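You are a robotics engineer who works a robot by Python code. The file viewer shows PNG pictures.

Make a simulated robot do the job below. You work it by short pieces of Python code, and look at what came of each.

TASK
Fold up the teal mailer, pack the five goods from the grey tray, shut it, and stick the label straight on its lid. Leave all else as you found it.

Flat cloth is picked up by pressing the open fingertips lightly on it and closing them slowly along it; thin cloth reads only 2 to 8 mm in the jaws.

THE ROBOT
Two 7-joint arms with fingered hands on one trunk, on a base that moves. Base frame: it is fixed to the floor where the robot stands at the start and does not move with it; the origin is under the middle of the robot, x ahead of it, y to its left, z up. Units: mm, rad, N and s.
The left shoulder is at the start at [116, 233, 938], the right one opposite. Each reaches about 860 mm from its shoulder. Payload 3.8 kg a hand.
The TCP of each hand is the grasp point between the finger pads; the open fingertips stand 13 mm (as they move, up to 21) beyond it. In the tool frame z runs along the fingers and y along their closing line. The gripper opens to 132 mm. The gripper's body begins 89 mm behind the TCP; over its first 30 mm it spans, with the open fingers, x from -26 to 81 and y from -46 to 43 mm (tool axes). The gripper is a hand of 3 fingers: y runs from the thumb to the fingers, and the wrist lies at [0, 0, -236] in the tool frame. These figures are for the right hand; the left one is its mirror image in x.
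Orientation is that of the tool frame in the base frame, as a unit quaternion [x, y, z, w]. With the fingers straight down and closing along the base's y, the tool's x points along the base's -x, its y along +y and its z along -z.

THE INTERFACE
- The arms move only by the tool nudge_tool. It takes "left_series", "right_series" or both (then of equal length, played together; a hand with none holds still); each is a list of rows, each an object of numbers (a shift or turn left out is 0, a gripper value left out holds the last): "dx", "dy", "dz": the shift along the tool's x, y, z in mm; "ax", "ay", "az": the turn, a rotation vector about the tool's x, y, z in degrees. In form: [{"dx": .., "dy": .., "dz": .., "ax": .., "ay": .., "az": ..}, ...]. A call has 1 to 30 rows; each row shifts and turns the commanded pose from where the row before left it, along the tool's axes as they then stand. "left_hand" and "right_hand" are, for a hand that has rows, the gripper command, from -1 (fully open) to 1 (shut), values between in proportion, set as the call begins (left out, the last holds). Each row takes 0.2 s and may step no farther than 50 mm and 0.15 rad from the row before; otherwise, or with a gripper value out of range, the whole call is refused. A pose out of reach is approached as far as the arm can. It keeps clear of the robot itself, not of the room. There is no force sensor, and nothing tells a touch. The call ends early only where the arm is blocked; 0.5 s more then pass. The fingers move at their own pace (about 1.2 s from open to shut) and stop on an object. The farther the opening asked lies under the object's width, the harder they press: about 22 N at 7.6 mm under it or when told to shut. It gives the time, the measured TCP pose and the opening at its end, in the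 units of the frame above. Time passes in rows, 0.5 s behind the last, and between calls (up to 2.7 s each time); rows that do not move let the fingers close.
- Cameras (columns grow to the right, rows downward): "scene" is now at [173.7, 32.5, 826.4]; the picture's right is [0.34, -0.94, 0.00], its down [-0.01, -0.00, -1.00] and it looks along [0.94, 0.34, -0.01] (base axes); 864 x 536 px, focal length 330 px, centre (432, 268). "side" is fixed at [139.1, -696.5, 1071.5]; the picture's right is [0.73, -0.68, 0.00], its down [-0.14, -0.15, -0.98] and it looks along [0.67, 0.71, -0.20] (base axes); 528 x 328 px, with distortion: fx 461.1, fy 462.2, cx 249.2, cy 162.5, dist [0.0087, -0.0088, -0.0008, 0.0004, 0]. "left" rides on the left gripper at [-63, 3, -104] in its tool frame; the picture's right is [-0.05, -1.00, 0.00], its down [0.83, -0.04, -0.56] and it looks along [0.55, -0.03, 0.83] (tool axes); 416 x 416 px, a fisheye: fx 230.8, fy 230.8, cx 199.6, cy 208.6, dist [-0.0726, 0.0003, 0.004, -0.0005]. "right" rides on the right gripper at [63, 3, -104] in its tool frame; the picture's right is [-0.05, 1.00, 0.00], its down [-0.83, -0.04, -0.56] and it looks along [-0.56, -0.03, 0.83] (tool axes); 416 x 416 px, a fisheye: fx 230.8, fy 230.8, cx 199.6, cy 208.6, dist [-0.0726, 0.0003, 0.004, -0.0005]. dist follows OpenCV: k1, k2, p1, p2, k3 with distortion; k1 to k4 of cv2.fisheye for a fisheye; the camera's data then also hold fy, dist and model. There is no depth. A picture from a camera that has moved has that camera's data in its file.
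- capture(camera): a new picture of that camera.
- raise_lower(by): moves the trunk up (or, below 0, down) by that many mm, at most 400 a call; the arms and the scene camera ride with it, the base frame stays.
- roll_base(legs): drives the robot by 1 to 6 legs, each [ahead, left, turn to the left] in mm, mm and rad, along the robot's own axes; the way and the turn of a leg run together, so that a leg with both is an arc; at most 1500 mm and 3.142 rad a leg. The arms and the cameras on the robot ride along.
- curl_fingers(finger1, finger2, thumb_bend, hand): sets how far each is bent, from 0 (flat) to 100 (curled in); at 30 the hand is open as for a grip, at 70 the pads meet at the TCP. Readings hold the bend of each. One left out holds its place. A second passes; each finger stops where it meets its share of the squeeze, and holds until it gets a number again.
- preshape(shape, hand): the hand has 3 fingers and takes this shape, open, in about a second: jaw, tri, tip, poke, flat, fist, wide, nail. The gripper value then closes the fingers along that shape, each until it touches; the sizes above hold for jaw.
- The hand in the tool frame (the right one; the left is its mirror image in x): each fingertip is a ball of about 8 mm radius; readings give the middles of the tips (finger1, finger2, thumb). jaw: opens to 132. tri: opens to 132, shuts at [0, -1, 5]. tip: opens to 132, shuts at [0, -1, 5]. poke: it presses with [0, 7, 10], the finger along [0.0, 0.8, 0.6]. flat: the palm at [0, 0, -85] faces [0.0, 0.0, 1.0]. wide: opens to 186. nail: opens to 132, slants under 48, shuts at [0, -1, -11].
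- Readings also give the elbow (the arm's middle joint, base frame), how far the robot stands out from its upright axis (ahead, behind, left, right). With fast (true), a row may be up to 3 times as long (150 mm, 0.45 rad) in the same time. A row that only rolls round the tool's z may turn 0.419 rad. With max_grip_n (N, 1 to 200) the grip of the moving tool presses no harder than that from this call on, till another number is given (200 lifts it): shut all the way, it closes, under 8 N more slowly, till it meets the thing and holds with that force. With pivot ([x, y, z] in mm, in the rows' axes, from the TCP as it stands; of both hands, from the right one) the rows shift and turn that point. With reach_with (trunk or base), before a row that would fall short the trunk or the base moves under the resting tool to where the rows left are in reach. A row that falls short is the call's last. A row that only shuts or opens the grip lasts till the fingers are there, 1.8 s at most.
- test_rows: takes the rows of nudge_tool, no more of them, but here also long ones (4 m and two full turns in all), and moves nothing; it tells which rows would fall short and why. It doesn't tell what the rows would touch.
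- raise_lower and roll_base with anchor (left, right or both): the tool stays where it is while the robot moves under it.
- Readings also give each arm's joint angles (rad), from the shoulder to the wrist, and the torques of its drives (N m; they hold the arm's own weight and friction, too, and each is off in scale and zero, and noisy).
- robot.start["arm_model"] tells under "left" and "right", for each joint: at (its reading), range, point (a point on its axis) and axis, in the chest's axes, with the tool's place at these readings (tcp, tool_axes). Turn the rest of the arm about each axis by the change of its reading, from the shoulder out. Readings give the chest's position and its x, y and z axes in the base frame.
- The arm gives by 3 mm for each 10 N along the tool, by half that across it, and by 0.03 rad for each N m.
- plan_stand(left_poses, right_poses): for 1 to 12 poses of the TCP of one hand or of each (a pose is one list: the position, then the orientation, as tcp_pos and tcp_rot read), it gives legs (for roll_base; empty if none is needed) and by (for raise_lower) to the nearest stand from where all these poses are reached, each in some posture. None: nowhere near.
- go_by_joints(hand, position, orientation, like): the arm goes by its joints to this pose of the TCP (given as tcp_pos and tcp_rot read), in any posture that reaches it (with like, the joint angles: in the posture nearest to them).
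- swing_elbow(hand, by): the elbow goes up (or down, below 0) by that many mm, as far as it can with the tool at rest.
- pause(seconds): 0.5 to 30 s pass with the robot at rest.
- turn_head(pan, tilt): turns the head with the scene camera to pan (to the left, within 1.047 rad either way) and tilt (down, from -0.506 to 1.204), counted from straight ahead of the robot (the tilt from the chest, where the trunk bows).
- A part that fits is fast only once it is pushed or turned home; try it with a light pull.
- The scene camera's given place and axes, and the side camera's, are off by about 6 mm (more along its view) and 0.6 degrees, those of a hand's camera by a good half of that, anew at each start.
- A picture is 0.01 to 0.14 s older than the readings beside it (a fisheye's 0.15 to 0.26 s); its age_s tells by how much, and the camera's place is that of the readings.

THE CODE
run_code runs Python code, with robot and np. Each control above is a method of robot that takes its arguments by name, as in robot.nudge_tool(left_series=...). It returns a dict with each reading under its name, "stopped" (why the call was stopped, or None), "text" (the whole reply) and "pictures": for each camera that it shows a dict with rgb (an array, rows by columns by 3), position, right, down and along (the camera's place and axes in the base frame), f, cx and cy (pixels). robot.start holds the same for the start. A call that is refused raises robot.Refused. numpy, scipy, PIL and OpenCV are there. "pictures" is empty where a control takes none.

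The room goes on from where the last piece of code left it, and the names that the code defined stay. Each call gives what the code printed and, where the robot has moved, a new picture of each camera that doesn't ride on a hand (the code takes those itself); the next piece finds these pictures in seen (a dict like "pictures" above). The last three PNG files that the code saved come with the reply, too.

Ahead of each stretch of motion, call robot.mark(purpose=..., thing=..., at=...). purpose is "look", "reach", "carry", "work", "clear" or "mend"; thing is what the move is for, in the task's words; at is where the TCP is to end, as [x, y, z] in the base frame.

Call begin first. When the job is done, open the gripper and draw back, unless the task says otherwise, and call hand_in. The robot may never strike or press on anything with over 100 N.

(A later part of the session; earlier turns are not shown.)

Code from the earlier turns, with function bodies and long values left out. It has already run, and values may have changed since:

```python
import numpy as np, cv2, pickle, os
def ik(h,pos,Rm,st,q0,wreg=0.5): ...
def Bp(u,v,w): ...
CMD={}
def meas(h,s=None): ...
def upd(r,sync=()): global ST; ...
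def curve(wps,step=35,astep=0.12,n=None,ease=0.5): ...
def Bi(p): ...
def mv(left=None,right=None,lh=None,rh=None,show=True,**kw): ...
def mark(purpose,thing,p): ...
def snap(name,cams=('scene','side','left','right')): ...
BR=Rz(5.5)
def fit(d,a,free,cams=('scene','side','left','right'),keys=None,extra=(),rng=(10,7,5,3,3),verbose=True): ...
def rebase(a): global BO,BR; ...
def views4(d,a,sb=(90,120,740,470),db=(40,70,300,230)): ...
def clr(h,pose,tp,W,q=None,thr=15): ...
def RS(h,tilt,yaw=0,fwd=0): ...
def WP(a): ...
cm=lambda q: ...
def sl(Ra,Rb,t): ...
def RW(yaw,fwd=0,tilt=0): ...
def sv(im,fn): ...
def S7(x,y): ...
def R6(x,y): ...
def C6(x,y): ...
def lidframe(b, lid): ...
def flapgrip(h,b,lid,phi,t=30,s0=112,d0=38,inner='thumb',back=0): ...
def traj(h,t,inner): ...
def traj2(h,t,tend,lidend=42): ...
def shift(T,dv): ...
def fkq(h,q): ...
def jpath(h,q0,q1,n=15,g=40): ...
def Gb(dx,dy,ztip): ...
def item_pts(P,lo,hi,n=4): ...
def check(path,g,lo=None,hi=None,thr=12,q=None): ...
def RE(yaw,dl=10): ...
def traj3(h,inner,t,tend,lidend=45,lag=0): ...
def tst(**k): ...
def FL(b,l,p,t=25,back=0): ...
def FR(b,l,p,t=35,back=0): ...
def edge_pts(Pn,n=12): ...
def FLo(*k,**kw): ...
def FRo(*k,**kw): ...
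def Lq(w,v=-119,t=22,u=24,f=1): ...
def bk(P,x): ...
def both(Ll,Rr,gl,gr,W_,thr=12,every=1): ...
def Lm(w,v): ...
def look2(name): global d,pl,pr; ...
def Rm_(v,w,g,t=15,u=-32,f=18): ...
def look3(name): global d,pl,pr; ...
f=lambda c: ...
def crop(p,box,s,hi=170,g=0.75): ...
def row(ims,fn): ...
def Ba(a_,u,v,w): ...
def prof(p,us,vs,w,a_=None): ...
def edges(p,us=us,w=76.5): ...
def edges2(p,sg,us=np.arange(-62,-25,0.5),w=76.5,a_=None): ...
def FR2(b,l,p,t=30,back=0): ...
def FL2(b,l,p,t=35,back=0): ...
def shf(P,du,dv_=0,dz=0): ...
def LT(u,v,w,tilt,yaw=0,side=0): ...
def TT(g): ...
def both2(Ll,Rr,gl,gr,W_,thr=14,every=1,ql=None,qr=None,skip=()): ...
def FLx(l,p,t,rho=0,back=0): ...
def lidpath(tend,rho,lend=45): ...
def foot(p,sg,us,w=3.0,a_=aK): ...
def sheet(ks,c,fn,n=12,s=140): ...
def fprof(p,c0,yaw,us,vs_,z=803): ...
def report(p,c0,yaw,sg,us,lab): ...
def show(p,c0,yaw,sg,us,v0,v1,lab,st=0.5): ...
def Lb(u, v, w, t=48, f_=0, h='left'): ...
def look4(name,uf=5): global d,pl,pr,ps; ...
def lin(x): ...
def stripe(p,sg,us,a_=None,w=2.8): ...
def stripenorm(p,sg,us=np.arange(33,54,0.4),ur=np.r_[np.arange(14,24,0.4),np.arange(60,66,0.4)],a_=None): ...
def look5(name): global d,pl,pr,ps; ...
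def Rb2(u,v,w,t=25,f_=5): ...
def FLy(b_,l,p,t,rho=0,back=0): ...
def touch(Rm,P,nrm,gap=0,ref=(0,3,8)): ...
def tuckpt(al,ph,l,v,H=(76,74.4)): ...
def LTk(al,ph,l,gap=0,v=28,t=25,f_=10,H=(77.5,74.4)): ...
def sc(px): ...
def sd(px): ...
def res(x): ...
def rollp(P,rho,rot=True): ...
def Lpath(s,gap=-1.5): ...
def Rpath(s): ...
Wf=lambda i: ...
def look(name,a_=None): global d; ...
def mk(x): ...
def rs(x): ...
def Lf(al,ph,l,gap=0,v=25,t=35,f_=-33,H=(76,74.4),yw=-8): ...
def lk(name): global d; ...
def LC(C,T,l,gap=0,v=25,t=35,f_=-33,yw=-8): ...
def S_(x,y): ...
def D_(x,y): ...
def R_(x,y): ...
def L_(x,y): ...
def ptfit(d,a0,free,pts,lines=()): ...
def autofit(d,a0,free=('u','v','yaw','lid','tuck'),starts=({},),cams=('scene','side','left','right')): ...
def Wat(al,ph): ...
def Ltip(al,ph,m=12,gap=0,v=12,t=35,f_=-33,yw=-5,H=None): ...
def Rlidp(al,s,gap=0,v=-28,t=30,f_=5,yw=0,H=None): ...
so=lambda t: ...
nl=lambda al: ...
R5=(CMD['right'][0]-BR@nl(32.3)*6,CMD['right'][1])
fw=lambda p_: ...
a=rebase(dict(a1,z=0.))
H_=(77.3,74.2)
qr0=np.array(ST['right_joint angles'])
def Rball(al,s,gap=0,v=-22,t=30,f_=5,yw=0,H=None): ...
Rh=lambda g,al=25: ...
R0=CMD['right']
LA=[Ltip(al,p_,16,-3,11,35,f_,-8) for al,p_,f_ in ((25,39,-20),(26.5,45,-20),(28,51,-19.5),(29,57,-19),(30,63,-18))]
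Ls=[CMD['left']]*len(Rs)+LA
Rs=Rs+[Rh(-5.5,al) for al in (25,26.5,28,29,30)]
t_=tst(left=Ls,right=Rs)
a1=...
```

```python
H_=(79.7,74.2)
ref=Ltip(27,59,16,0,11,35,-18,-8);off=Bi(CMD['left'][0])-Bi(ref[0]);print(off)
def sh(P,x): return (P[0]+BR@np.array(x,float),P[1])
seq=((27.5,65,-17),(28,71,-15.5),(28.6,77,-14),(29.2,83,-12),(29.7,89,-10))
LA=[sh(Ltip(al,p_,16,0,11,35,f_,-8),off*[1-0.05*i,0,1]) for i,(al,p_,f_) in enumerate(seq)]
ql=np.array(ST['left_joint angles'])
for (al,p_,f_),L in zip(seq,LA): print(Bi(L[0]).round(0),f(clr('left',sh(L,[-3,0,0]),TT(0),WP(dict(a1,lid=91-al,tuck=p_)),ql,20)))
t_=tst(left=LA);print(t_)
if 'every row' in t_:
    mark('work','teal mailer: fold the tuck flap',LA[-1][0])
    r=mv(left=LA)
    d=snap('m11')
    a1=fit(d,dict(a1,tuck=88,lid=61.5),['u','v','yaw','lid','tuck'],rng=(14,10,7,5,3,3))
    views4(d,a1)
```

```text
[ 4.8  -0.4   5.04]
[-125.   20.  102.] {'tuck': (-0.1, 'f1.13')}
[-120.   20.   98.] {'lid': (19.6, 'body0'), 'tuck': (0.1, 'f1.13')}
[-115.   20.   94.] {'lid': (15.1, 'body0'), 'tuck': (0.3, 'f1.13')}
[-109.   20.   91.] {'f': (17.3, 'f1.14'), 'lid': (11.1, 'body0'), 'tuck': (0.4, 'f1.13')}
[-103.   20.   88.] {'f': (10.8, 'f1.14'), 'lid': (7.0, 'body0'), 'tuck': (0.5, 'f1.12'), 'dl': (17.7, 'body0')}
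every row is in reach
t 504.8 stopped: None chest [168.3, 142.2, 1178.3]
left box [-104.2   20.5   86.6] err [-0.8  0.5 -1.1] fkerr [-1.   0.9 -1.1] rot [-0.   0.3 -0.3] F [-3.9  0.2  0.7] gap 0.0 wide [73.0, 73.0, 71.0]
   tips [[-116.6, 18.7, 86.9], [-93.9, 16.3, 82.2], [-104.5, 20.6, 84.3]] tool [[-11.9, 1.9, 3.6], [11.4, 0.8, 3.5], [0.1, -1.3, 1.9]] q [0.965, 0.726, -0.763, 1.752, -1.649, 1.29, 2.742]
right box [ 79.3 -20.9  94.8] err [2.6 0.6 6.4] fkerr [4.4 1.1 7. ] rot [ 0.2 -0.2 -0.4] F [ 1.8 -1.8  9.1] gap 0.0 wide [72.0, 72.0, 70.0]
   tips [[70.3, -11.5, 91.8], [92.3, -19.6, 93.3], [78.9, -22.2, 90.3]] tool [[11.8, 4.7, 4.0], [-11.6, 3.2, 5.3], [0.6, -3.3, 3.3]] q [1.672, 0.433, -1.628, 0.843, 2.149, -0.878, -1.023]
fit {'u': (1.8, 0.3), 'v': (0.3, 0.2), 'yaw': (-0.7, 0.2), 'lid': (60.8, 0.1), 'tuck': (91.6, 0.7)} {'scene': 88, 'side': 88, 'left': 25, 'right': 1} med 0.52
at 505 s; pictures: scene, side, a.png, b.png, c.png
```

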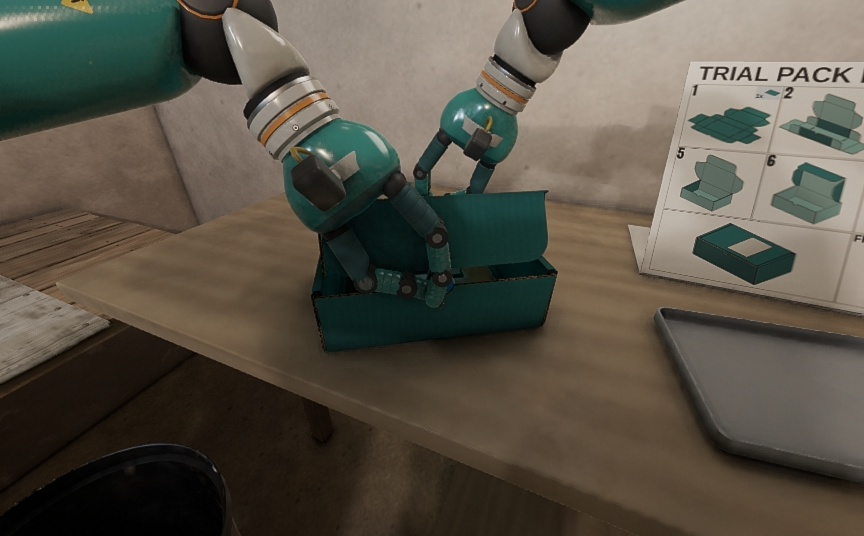

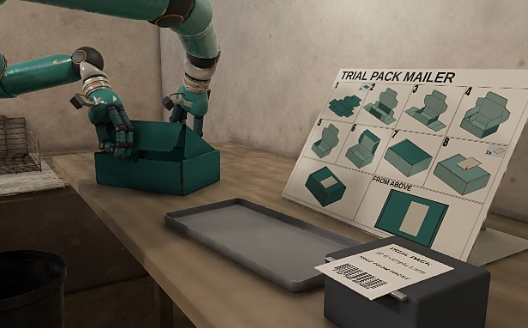

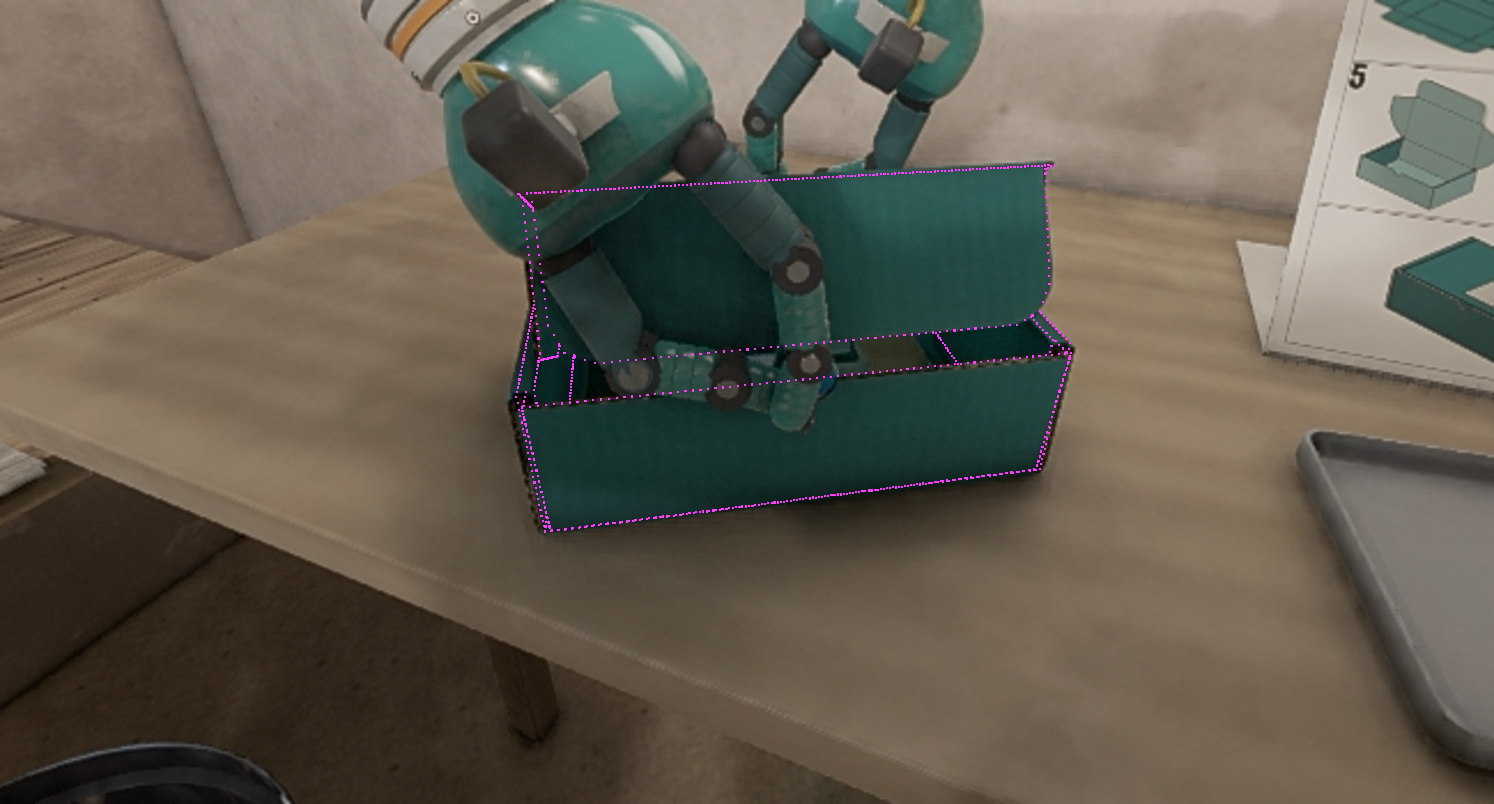

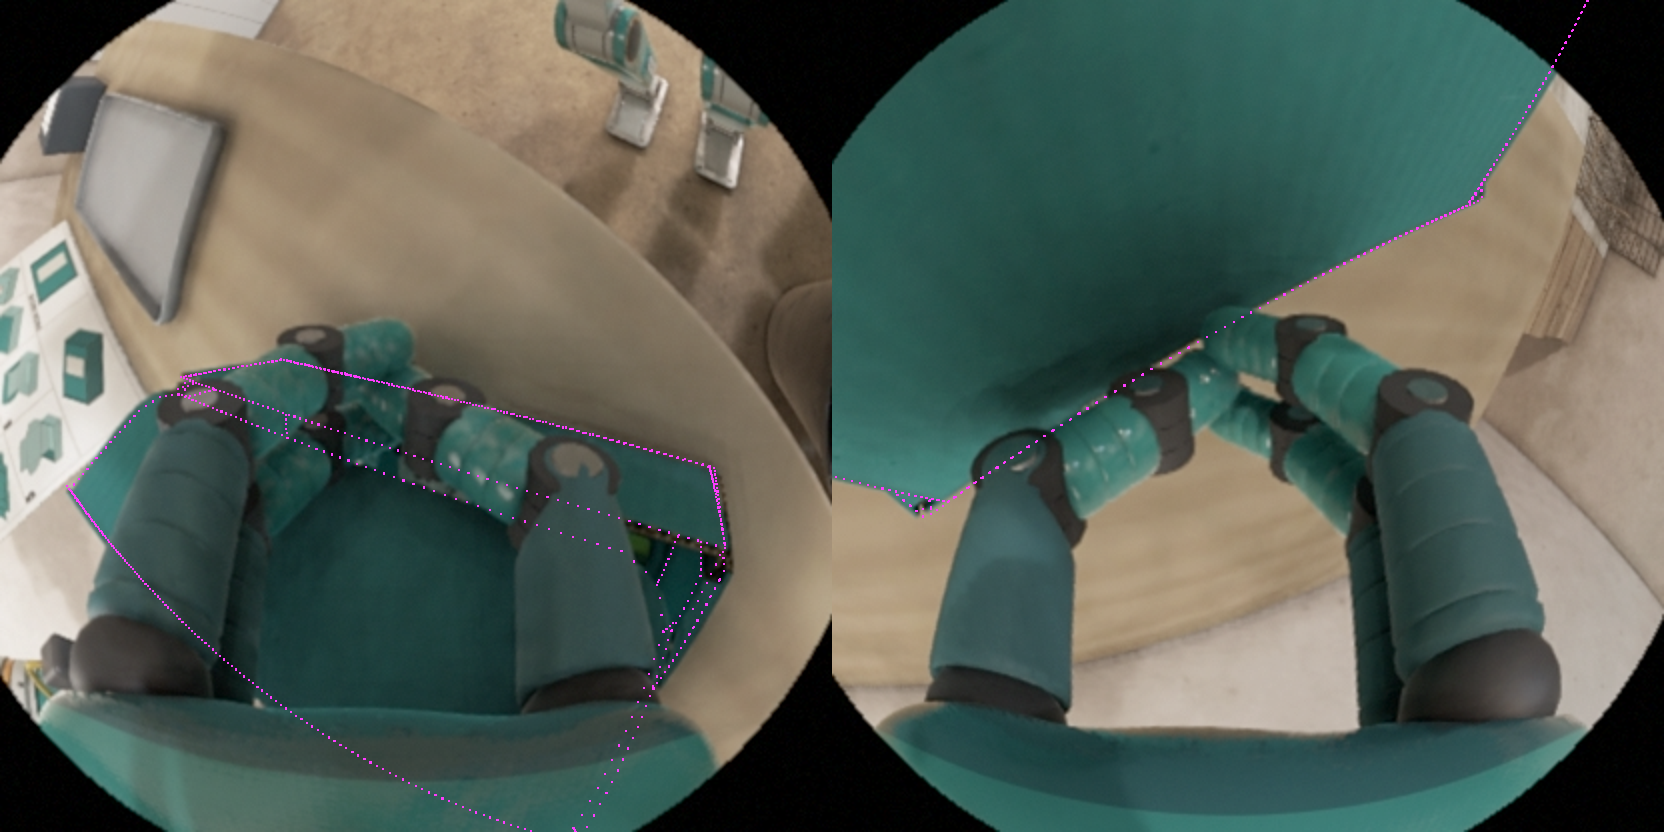

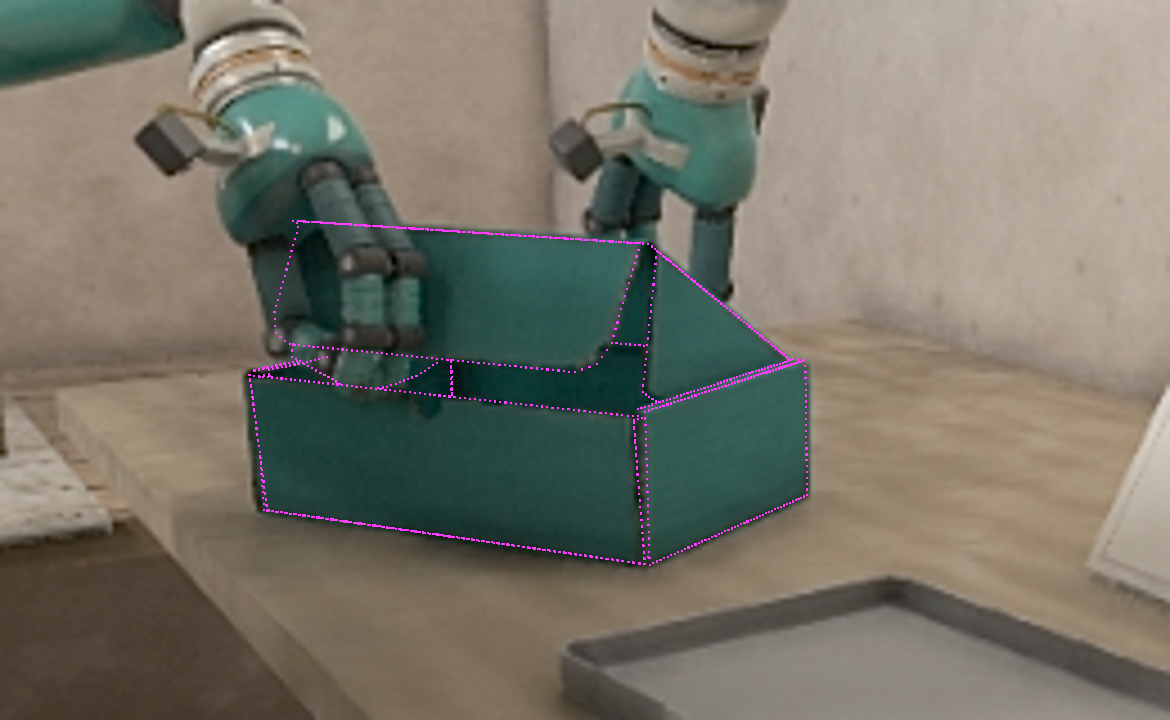

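```python
H_=(79.1,74.2)
def Lball(u,w,f_,v=15,t=35,yw=-8):
    Rm=RS('left',t,yw,f_);return (Bp(u,v,w)-Rm@np.array([11.8,1.5,3.8]),Rm)
print(Bi(CMD['left'][0]),Bi(Lball(-93,83.3,-10)[0]))
Rm_=lambda al,g,s=90:Rball(al,s,g,-18,28,8,-18)
LB=[Lball(-99,84.5,-9),Lball(-104,87,-7),Lball(-104.5,88,-5),Lball(-104.5,89,-3),Lball(-104.5,90,-1),Lball(-103.5,93,1),Lball(-100,97,3),Lball(-94,98,5),Lball(-88,98,7),Lball(-82,98,9),Lball(-76.5,98,10)]
RB=[CMD['right'],Rball(30,16,2,-15,28,8,-18),Rm_(30.2,6,42),Rm_(30.2,6,72),Rm_(30.2,1.5),Rm_(30,-2),Rm_(29.3,-3),Rm_(28.7,-3),Rm_(28.1,-3),Rm_(27.6,-3),Rm_(27.2,-3)]
st=[(30,86),(30,81),(30,80),(30,80),(30,80),(30,80),(29.3,80),(28.7,84),(28.1,90),(27.6,95),(27.2,100)]
print(tst(left=LB,right=RB))
both2(LB,RB,0,0,lambda i:WP(dict(a1,lid=91-st[i][0],tuck=st[i][1])));
```

```text
[-103.4    20.     87.72] [-103.65   19.94   87.57]
every row is in reach
0 [-110.   20.   89.] {'f': (13.6, 'f1.14'), 'lid': (11.2, 'body0'), 'tuck': (0.0, 'f1.12')} [-1.68  1.28  2.77] 0.0 | [ 77. -21.  88.] {'b': (-3.1, 'th.14'), 'lid': (-6.2, 'th.14')} [ 2.14 -0.87 -1.02] 0.0 hh 68.5
1 [-115.   20.   91.] {'tuck': (0.6, 'f1.12')} [-1.72  1.27  2.8 ] 0.0 | [ 80. -21.  96.] {'b': (3.7, 'th.14'), 'lid': (2.2, 'th.14')} [ 2.15 -0.89 -1.03] 0.0 hh 79.1
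2 [-115.   20.   91.] {'tuck': (0.8, 'f1.12')} [-1.75  1.25  2.81] 0.0 | [ 60. -24. 112.] {'lid': (6.4, 'th.14')} [ 2.12 -0.84 -0.93] 0.0 hh 73.1
3 [-116.   20.   92.] {'tuck': (1.5, 'f1.12')} [-1.79  1.24  2.82] 0.0 | [ 34. -24. 128.] {'lid': (6.5, 'th.14')} [ 2.09 -0.79 -0.82] 0.0 hh 66.6
4 [-116.   20.   92.] {'tuck': (1.7, 'f1.13')} [-1.83  1.23  2.84] 0.0 | [ 16. -24. 133.] {'lid': (2.1, 'th.14')} [ 2.06 -0.75 -0.76] 0.0 hh 62.7
5 [-115.   20.   95.] {'tuck': (1.1, 'f1.13')} [-1.86  1.23  2.85] 0.0 | [ 14. -24. 129.] {'lid': (-1.8, 'th.14')} [ 2.06 -0.74 -0.75] 0.0 hh 58.0
6 [-111.   20.   99.] {'tuck': (-2.4, 'f1.14')} [-1.89  1.22  2.85] 0.0 | [ 13. -24. 128.] {'lid': (-2.9, 'th.14')} [ 2.06 -0.74 -0.75] 0.0 hh 53.3
7 [-105.   20.   99.] {'tuck': (-1.4, 'f1.14')} [-1.92  1.21  2.84] 0.0 | [ 13. -24. 127.] {'lid': (-3.0, 'th.14')} [ 2.05 -0.73 -0.75] 0.0 hh 50.8
8 [-99.  20.  99.] {'tuck': (0.4, 'f1.14')} [-1.95  1.2   2.83] 0.0 | [ 12. -24. 126.] {'lid': (-3.1, 'th.14')} [ 2.05 -0.73 -0.75] 0.0 hh 49.3
9 [-93.  20.  98.] {'f': (9.9, 'th.14'), 'tuck': (0.2, 'f1.14')} [-1.98  1.18  2.82] 0.0 | [ 12. -24. 125.] {'lid': (-3.2, 'th.14')} [ 2.05 -0.73 -0.75] 0.0 hh 48.2
10 [-88.  20.  98.] {'f': (7.1, 'th.14'), 'tuck': (-0.4, 'f1.14')} [-1.99  1.18  2.81] 0.0 | [ 12. -24. 125.] {'lid': (-3.2, 'th.14')} [ 2.05 -0.73 -0.74] 0.0 hh 47.1
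at 505 s; pictures: scene, side
```

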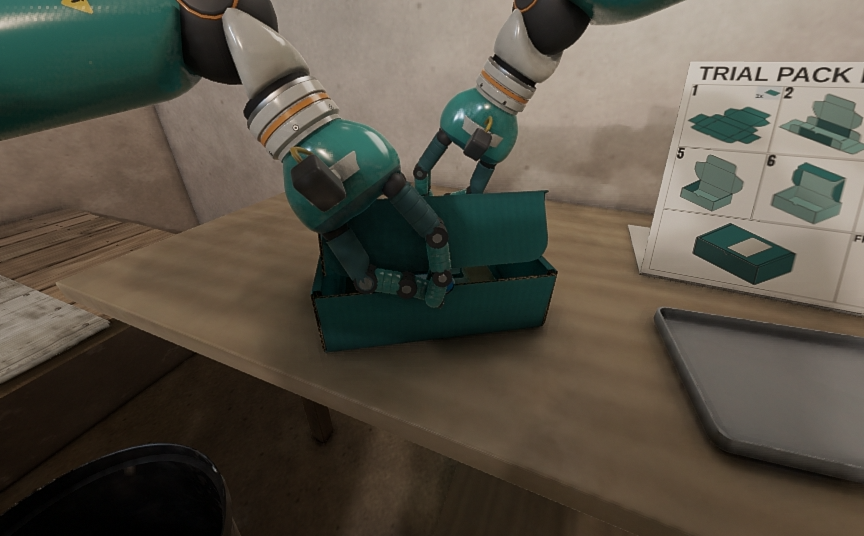

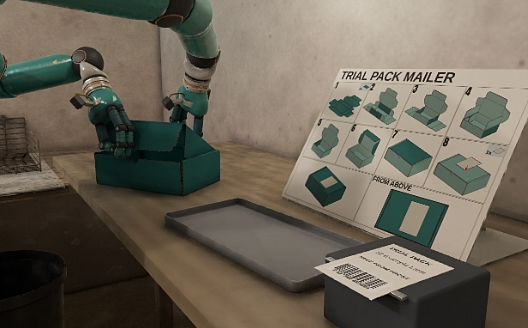

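```python
mark('work','teal mailer: tuck flap behind the front wall',LB[-1][0])
r=mv(left=LB[:8],right=RB[:8])
d=snap('m12')
a1=fit(d,dict(a1,tuck=84,lid=62.5),['u','v','yaw','lid','tuck'],rng=(14,10,7,5,3,3))
Wm=WP(a1)
for k in ['f','tuck']: print(k,np.array([Bi(p) for p in Wm[k]]).round(1).tolist())
views4(d,a1)
```

```text
t 506.9 stopped: None chest [168.7, 142.2, 1178.0]
left box [-111.4   20.7   96.2] err [-6.   0.7 -3. ] fkerr [-4.5  1.  -2.5] rot [ 0.1  0.  -0.3] F [-10.7   0.1  -4.5] gap 0.0 wide [72.0, 72.0, 70.0]
   tips [[-123.1, 18.3, 92.0], [-99.6, 15.4, 94.8], [-111.1, 20.6, 93.9]] tool [[-11.6, 1.5, 4.9], [12.2, 1.5, 4.0], [0.1, -1.3, 1.9]] q [0.932, 0.785, -0.789, 1.99, -1.922, 1.21, 2.847]
right box [ 19.7 -25.4 137.6] err [ 6.9 -0.9 10.7] fkerr [ 6.5 -1.3  9.8] rot [ 0.4 -1.  -0.6] F [10.1 -3.1 12. ] gap 0.0 wide [71.0, 72.0, 70.0]
   tips [[11.1, -15.0, 133.2], [32.7, -24.1, 136.3], [20.3, -27.3, 133.9]] tool [[12.0, 5.0, 5.7], [-11.6, 3.2, 5.3], [-0.6, -3.3, 2.6]] q [1.791, 0.696, -1.716, 1.353, 2.054, -0.737, -0.742]
fit {'u': (13.0, 0.5), 'v': (1.7, 0.4), 'yaw': (-1.5, 0.2), 'lid': (72.8, 0.9), 'tuck': (31.4, 3.9)} {'scene': 59, 'side': 78, 'left': 17, 'right': 0} med 0.65
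f [[-66.4, -113.7, 1.1], [-72.3, -113.6, 73.9], [-66.0, 121.3, 73.9], [-60.2, 121.2, 1.1], [-66.4, -113.7, 1.1]]
tuck [[-55.6, -101.0, 121.8], [-104.3, -98.2, 110.3], [-114.8, -92.9, 107.8], [-119.4, -81.8, 106.7], [-114.8, 92.1, 106.7], [-109.6, 103.0, 107.8], [-98.8, 107.7, 110.3], [-50.1, 107.9, 121.8], [-55.6, -101.0, 121.8]]
at 507 s; pictures: scene, side, a.png, b.png, c.png
```

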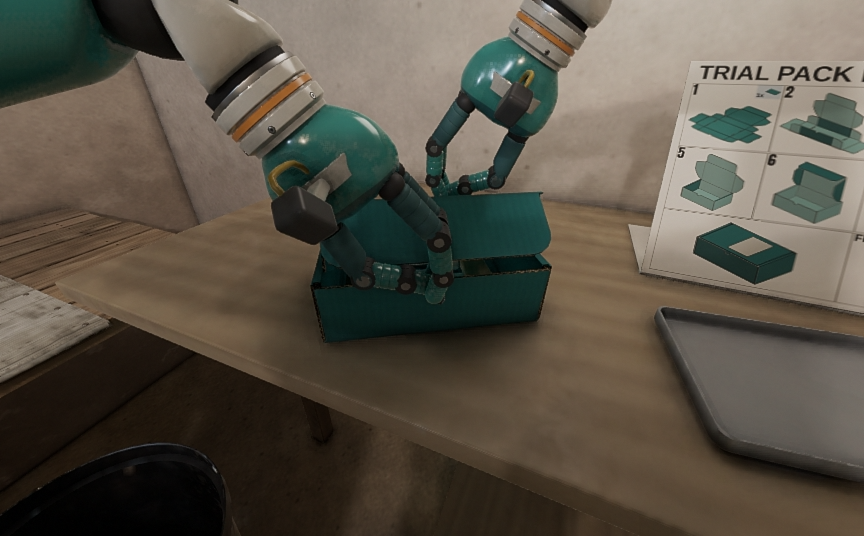

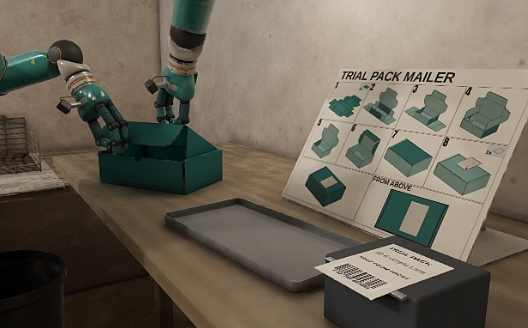

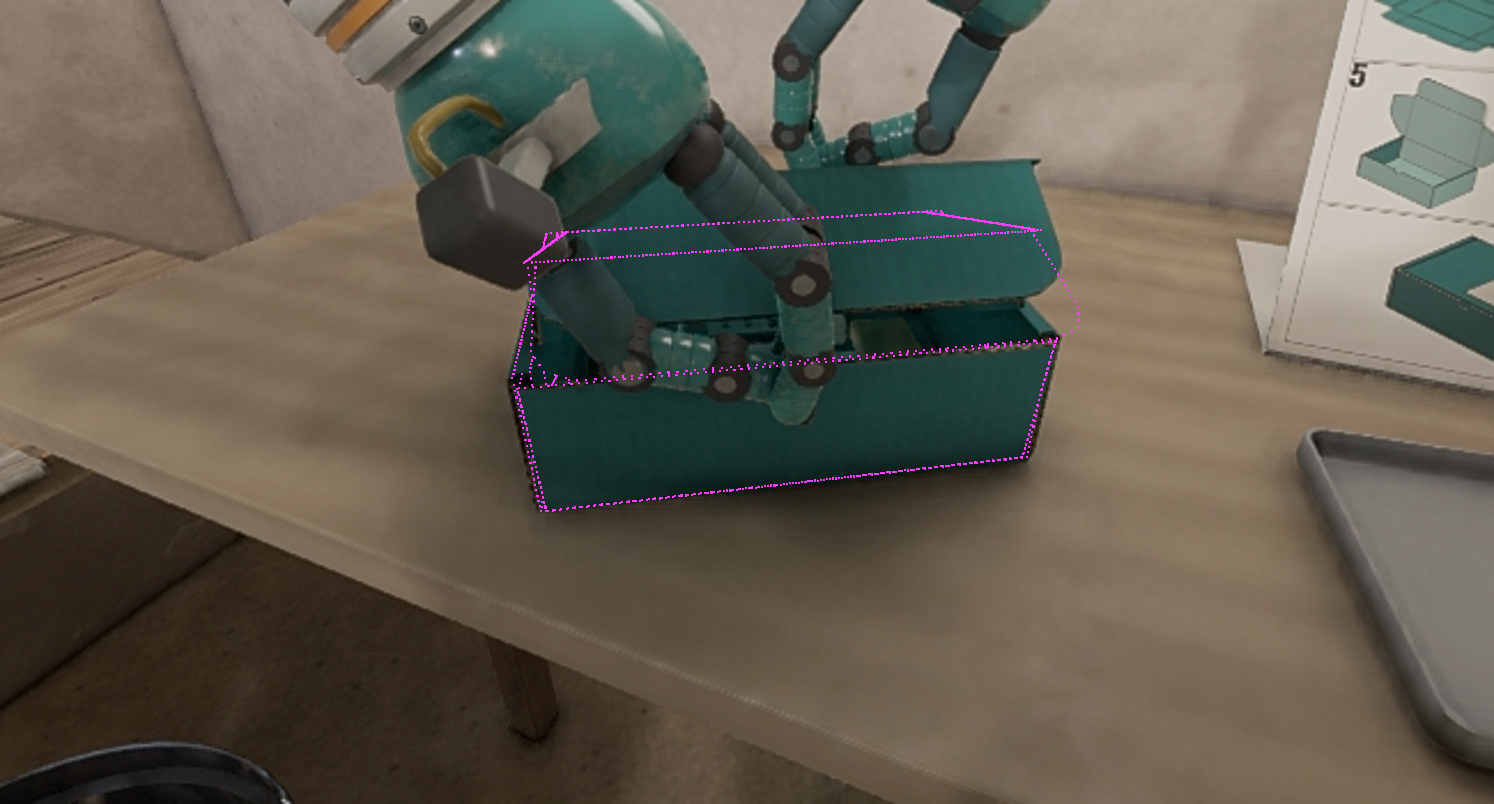

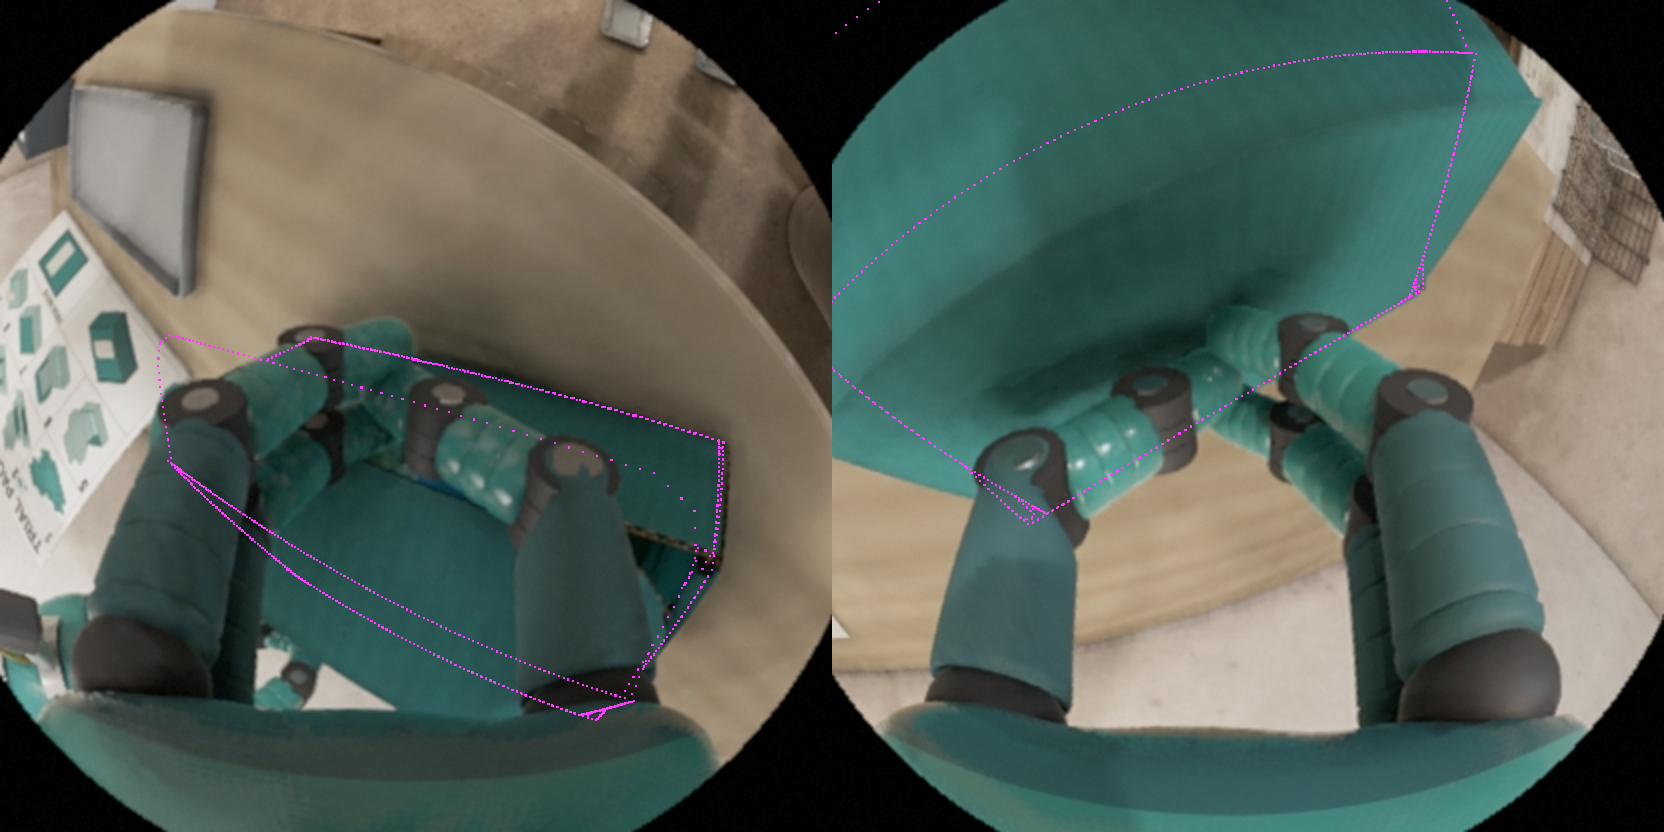

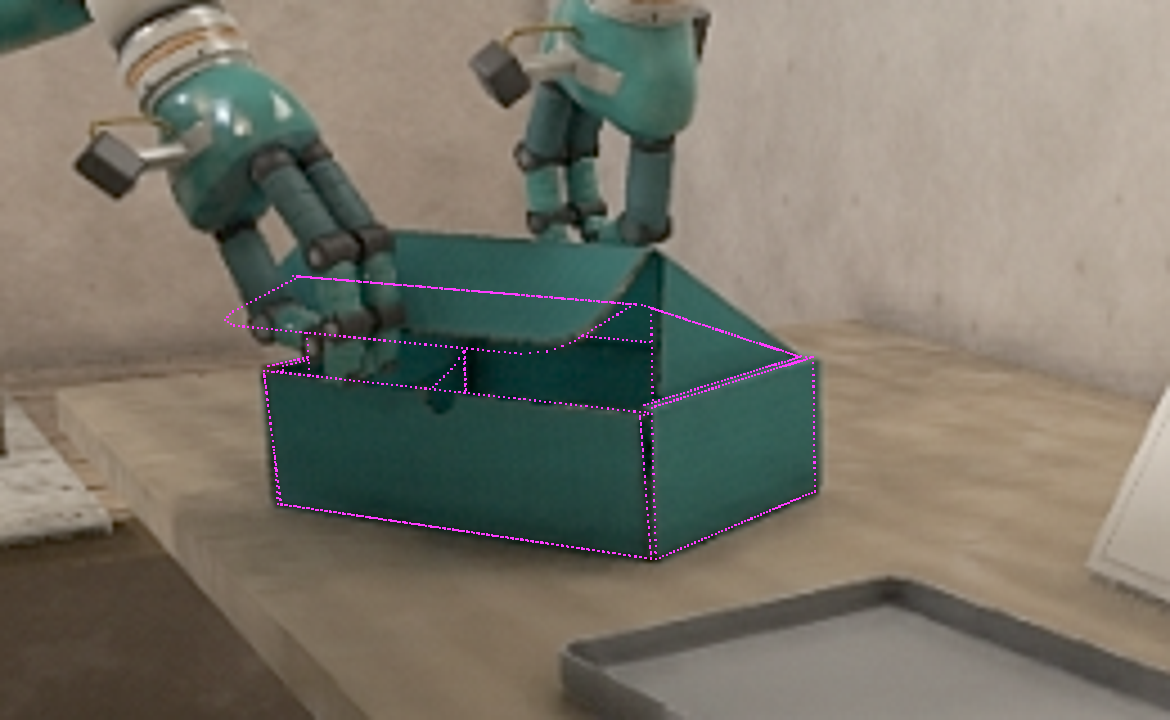

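```python
a1=fit(d,dict(a1,tuck=66,lid=61.5,u=14),['u','v','yaw','lid','tuck'],rng=(10,7,5,3,3))
Wm=WP(a1)
for k in ['f','tuck']: print(k,np.array([Bi(p) for p in Wm[k]]).round(1).tolist())
print(f(clr('right',meas('right'),TT(0),Wm,np.array(ST['right_joint angles']),14)),f(clr('left',meas('left'),TT(0),Wm,np.array(ST['left_joint angles']),14)))
views4(d,a1)
```

```text
fit {'u': (12.7, 0.4), 'v': (1.5, 0.3), 'yaw': (-0.9, 0.2), 'lid': (61.0, 0.2), 'tuck': (73.3, 1.4)} {'scene': 75, 'side': 96, 'left': 28, 'right': 0} med 0.59
f [[-65.5, -114.7, 1.1], [-71.4, -114.6, 73.9], [-67.5, 120.3, 73.9], [-61.6, 120.2, 1.1], [-65.5, -114.7, 1.1]]
tuck [[-42.1, -102.1, 150.2], [-78.5, -100.0, 115.9], [-86.4, -94.9, 108.4], [-89.9, -83.8, 105.0], [-87.0, 90.1, 105.0], [-83.2, 101.1, 108.4], [-75.1, 106.0, 115.9], [-38.7, 106.8, 150.2], [-42.1, -102.1, 150.2]]
{'lid': (2.5, 'th.14')} {'tuck': (3.5, 'f1.13')}
at 507 s; pictures: a.png, b.png, c.png
```

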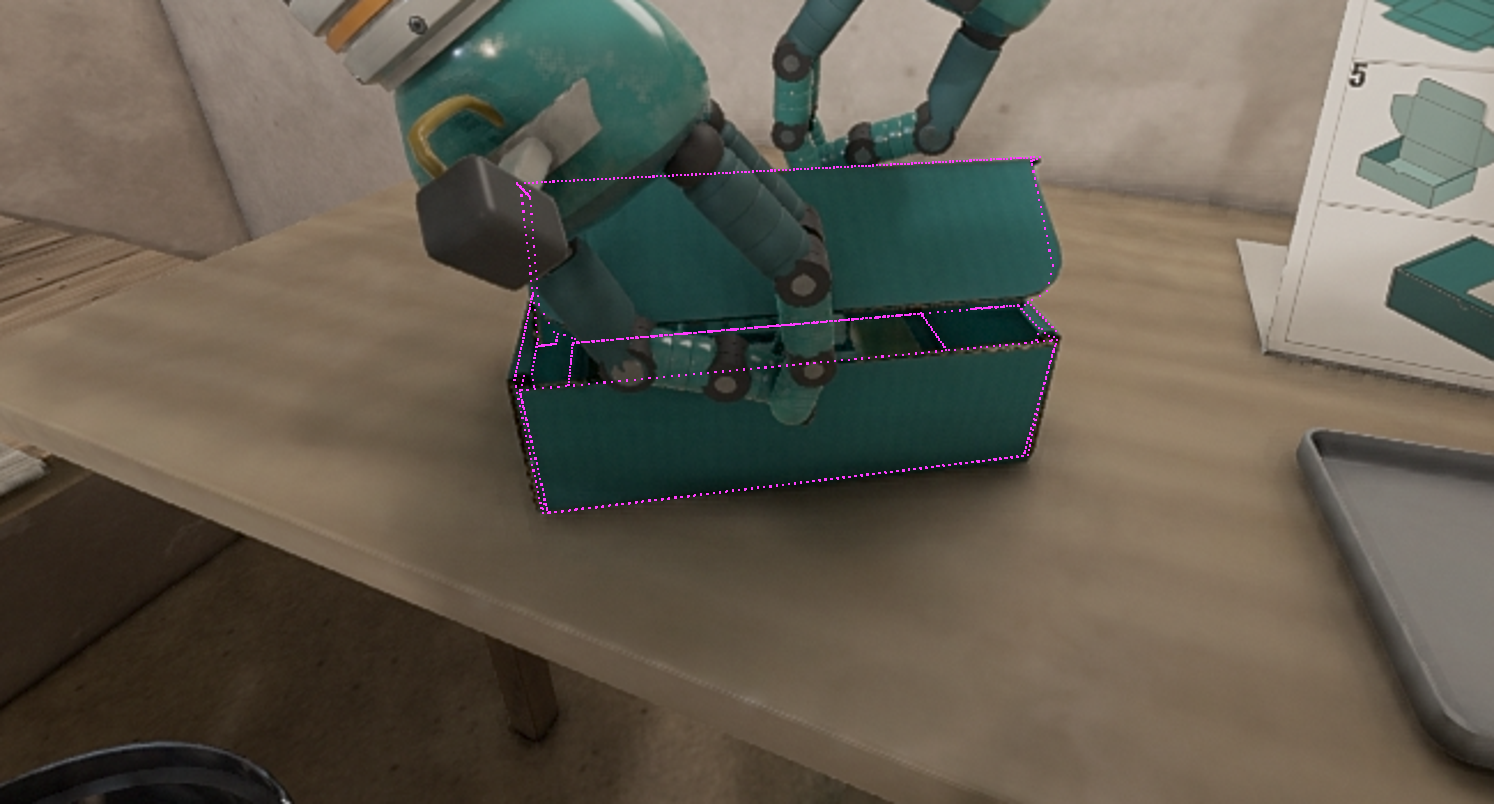

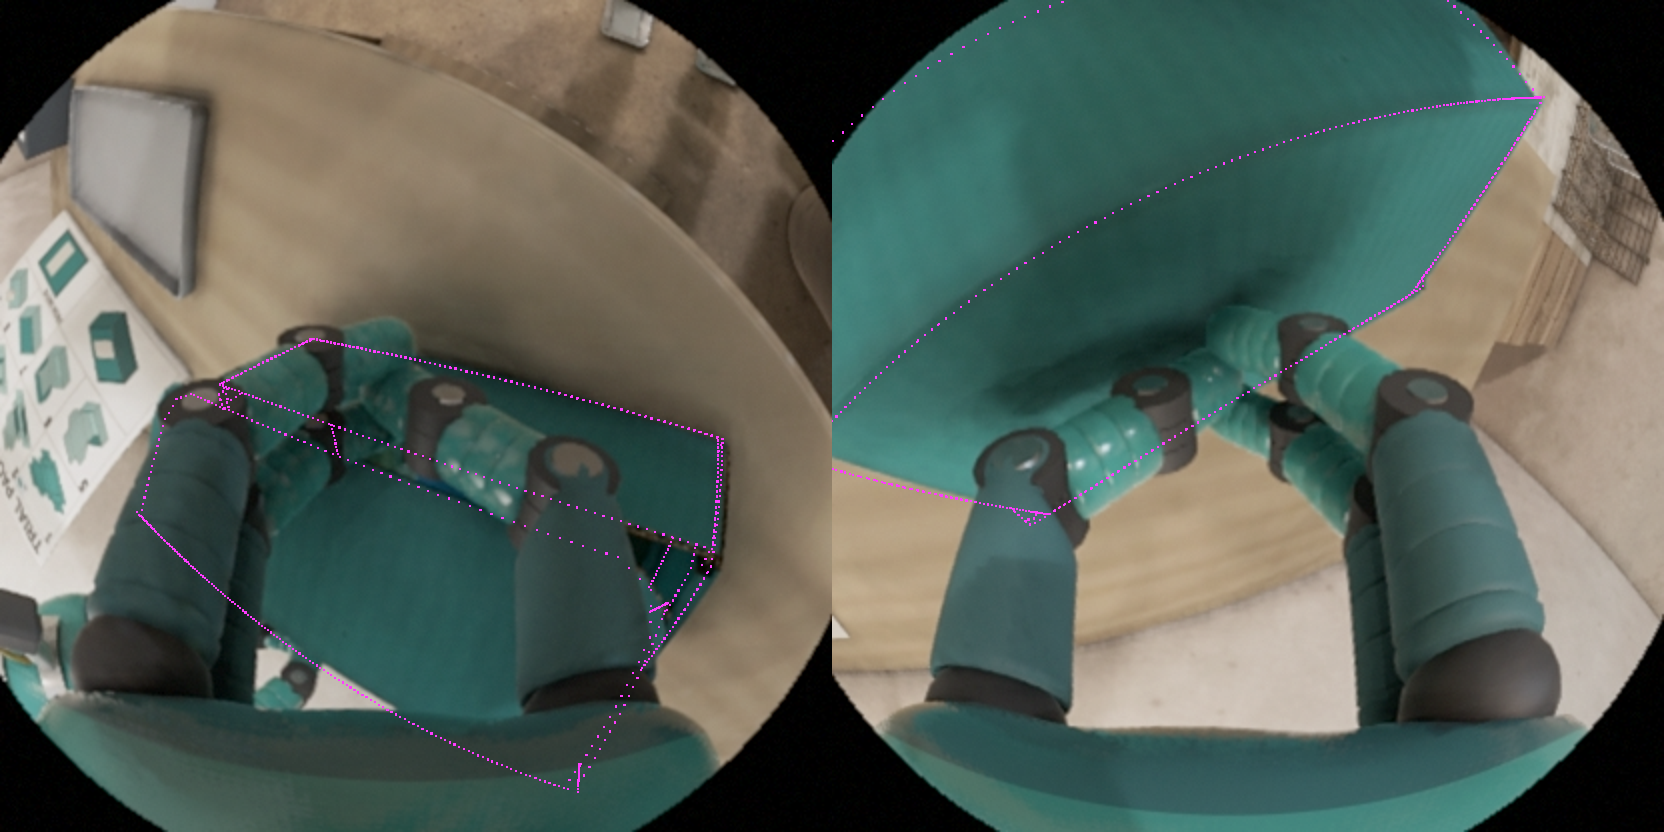

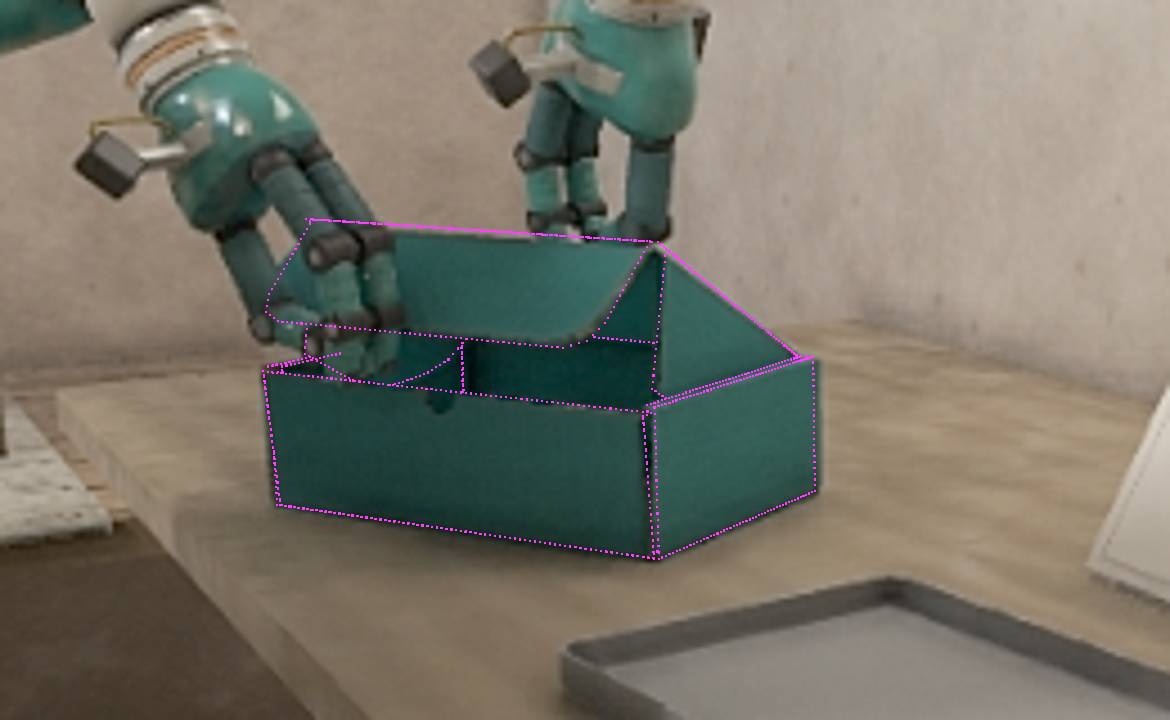

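```python
a=rebase(dict(a1,z=0.));H_=(77.3,74.2)
print(Bi(CMD['left'][0]+CMD['left'][1]@np.array([11.8,1.5,3.8])),Bi(CMD['right'][0]),Bi(Rm_(30,0,100)[0]),Bi(meas('right')[0]))
LB=[Lball(-117,97,2,13),Lball(-125,104,-4,13),Lball(-127,122,-11,12),Lball(-119,138,-18,11),Lball(-107,140,-24,10)]
Rt=Rball(30,100,0,-19,28,8,-17)
RB=[((CMD['right'][0]+Rt[0])/2,sl(CMD['right'][1],Rt[1],.5))]+[Rt]*4
t_=tst(left=LB,right=RB);print(t_)
both2(LB,RB,0,0,Wat(30,62));
if 'every row' in t_:
    mark('mend','teal mailer: tuck flap',LB[-1][0])
    r=mv(left=LB,right=RB)
    d=snap('m13')
    a1=fit(d,dict(a,tuck=62),['u','v','yaw','lid','tuck'],rng=(14,10,7,5,3,3))
    Wm=WP(a1)
    for k in ['f','tuck']: print(k,np.array([Bi(p) for p in Wm[k]]).round(1).tolist())
    views4(d,a1)
```

```text
BO [726.28 233.78 800.2 ] yaw 20.73
[-106.91   11.75   98.  ] [  0.52 -25.93 126.86] [  4.95 -24.45 136.18] [  7.43 -26.75 137.6 ]
every row is in reach
0 [-128.   18.   99.] {'tuck': (-0.5, 'f1.11')} [-1.86  1.23  2.83] 0.0 | [  3. -26. 132.] {'lid': (-5.0, 'th.14')} [ 2.06 -0.75 -0.75] 0.0 hh 58.5
1 [-136.   18.  107.] {'tuck': (5.7, 'th.4')} [-1.75  1.27  2.84] 0.0 | [  5. -25. 136.] {'lid': (0.2, 'th.14')} [ 2.06 -0.76 -0.76] 0.0 hh 58.0
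2 [-138.   17.  126.] {'tuck': (10.7, 'f1.14')} [-1.61  1.34  2.85] 0.0 | [  5. -25. 136.] {'lid': (0.2, 'th.14')} [ 2.06 -0.76 -0.76] 0.0 hh 43.8
3 [-129.   16.  144.] {} [-1.48  1.42  2.83] 0.0 | [  5. -25. 136.] {'lid': (0.2, 'th.14')} [ 2.06 -0.76 -0.76] 0.0 hh 28.8
4 [-116.   15.  147.] {'tuck': (12.2, 'f1.14')} [-1.4   1.48  2.78] 0.0 | [  5. -25. 136.] {'lid': (0.2, 'th.14')} [ 2.06 -0.76 -0.76] 0.0 hh 23.9
t 511.1 stopped: None chest [168.6, 141.9, 1177.3]
left box [-114.8   17.   148.6] err [1.5 2.2 1.7] fkerr [0.6 1.3 1.2] rot [-0.1  0.  -0.2] F [0.3 0.5 0.7] gap 0.0 wide [73.0, 73.0, 70.0]
   tips [[-126.7, 15.4, 150.9], [-105.3, 12.0, 141.4], [-115.0, 15.9, 147.8]] tool [[-11.5, 1.1, 4.0], [12.2, 1.5, 4.0], [0.3, 0.5, 1.2]] q [1.093, 0.696, -0.702, 1.585, -1.382, 1.475, 2.777]
right box [  6.3 -24.1 137.1] err [1.2 1.2 0.9] fkerr [ 1.3 -0.3  0.8] rot [-0.   0.1  0.1] F [-0.5 -1.   1.8] gap 0.0 wide [72.0, 72.0, 70.0]
   tips [[-3.9, -15.7, 132.5], [19.3, -22.5, 135.5], [6.7, -24.9, 134.4]] tool [[12.7, 3.1, 4.9], [-11.6, 3.2, 5.3], [-0.2, -1.9, 2.1]] q [1.792, 0.684, -1.705, 1.333, 2.061, -0.77, -0.754]
fit {'u': (1.2, 0.4), 'v': (-1.5, 0.2), 'yaw': (-1.5, 0.1), 'lid': (61.6, 0.2), 'tuck': (51.0, 0.7)} {'scene': 138, 'side': 127, 'left': 5, 'right': 0} med 0.54
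f [[-78.1, -116.9, 1.1], [-84.0, -116.8, 73.9], [-77.9, 118.1, 73.9], [-72.0, 118.0, 1.1], [-78.1, -116.9, 1.1]]
tuck [[-55.4, -104.5, 148.8], [-101.8, -101.8, 130.4], [-111.9, -96.6, 126.4], [-116.3, -85.4, 124.5], [-111.8, 88.5, 124.5], [-106.8, 99.4, 126.4], [-96.5, 104.1, 130.4], [-50.0, 104.4, 148.8], [-55.4, -104.5, 148.8]]
at 512 s; pictures: scene, side, a.png, b.png, c.png
```

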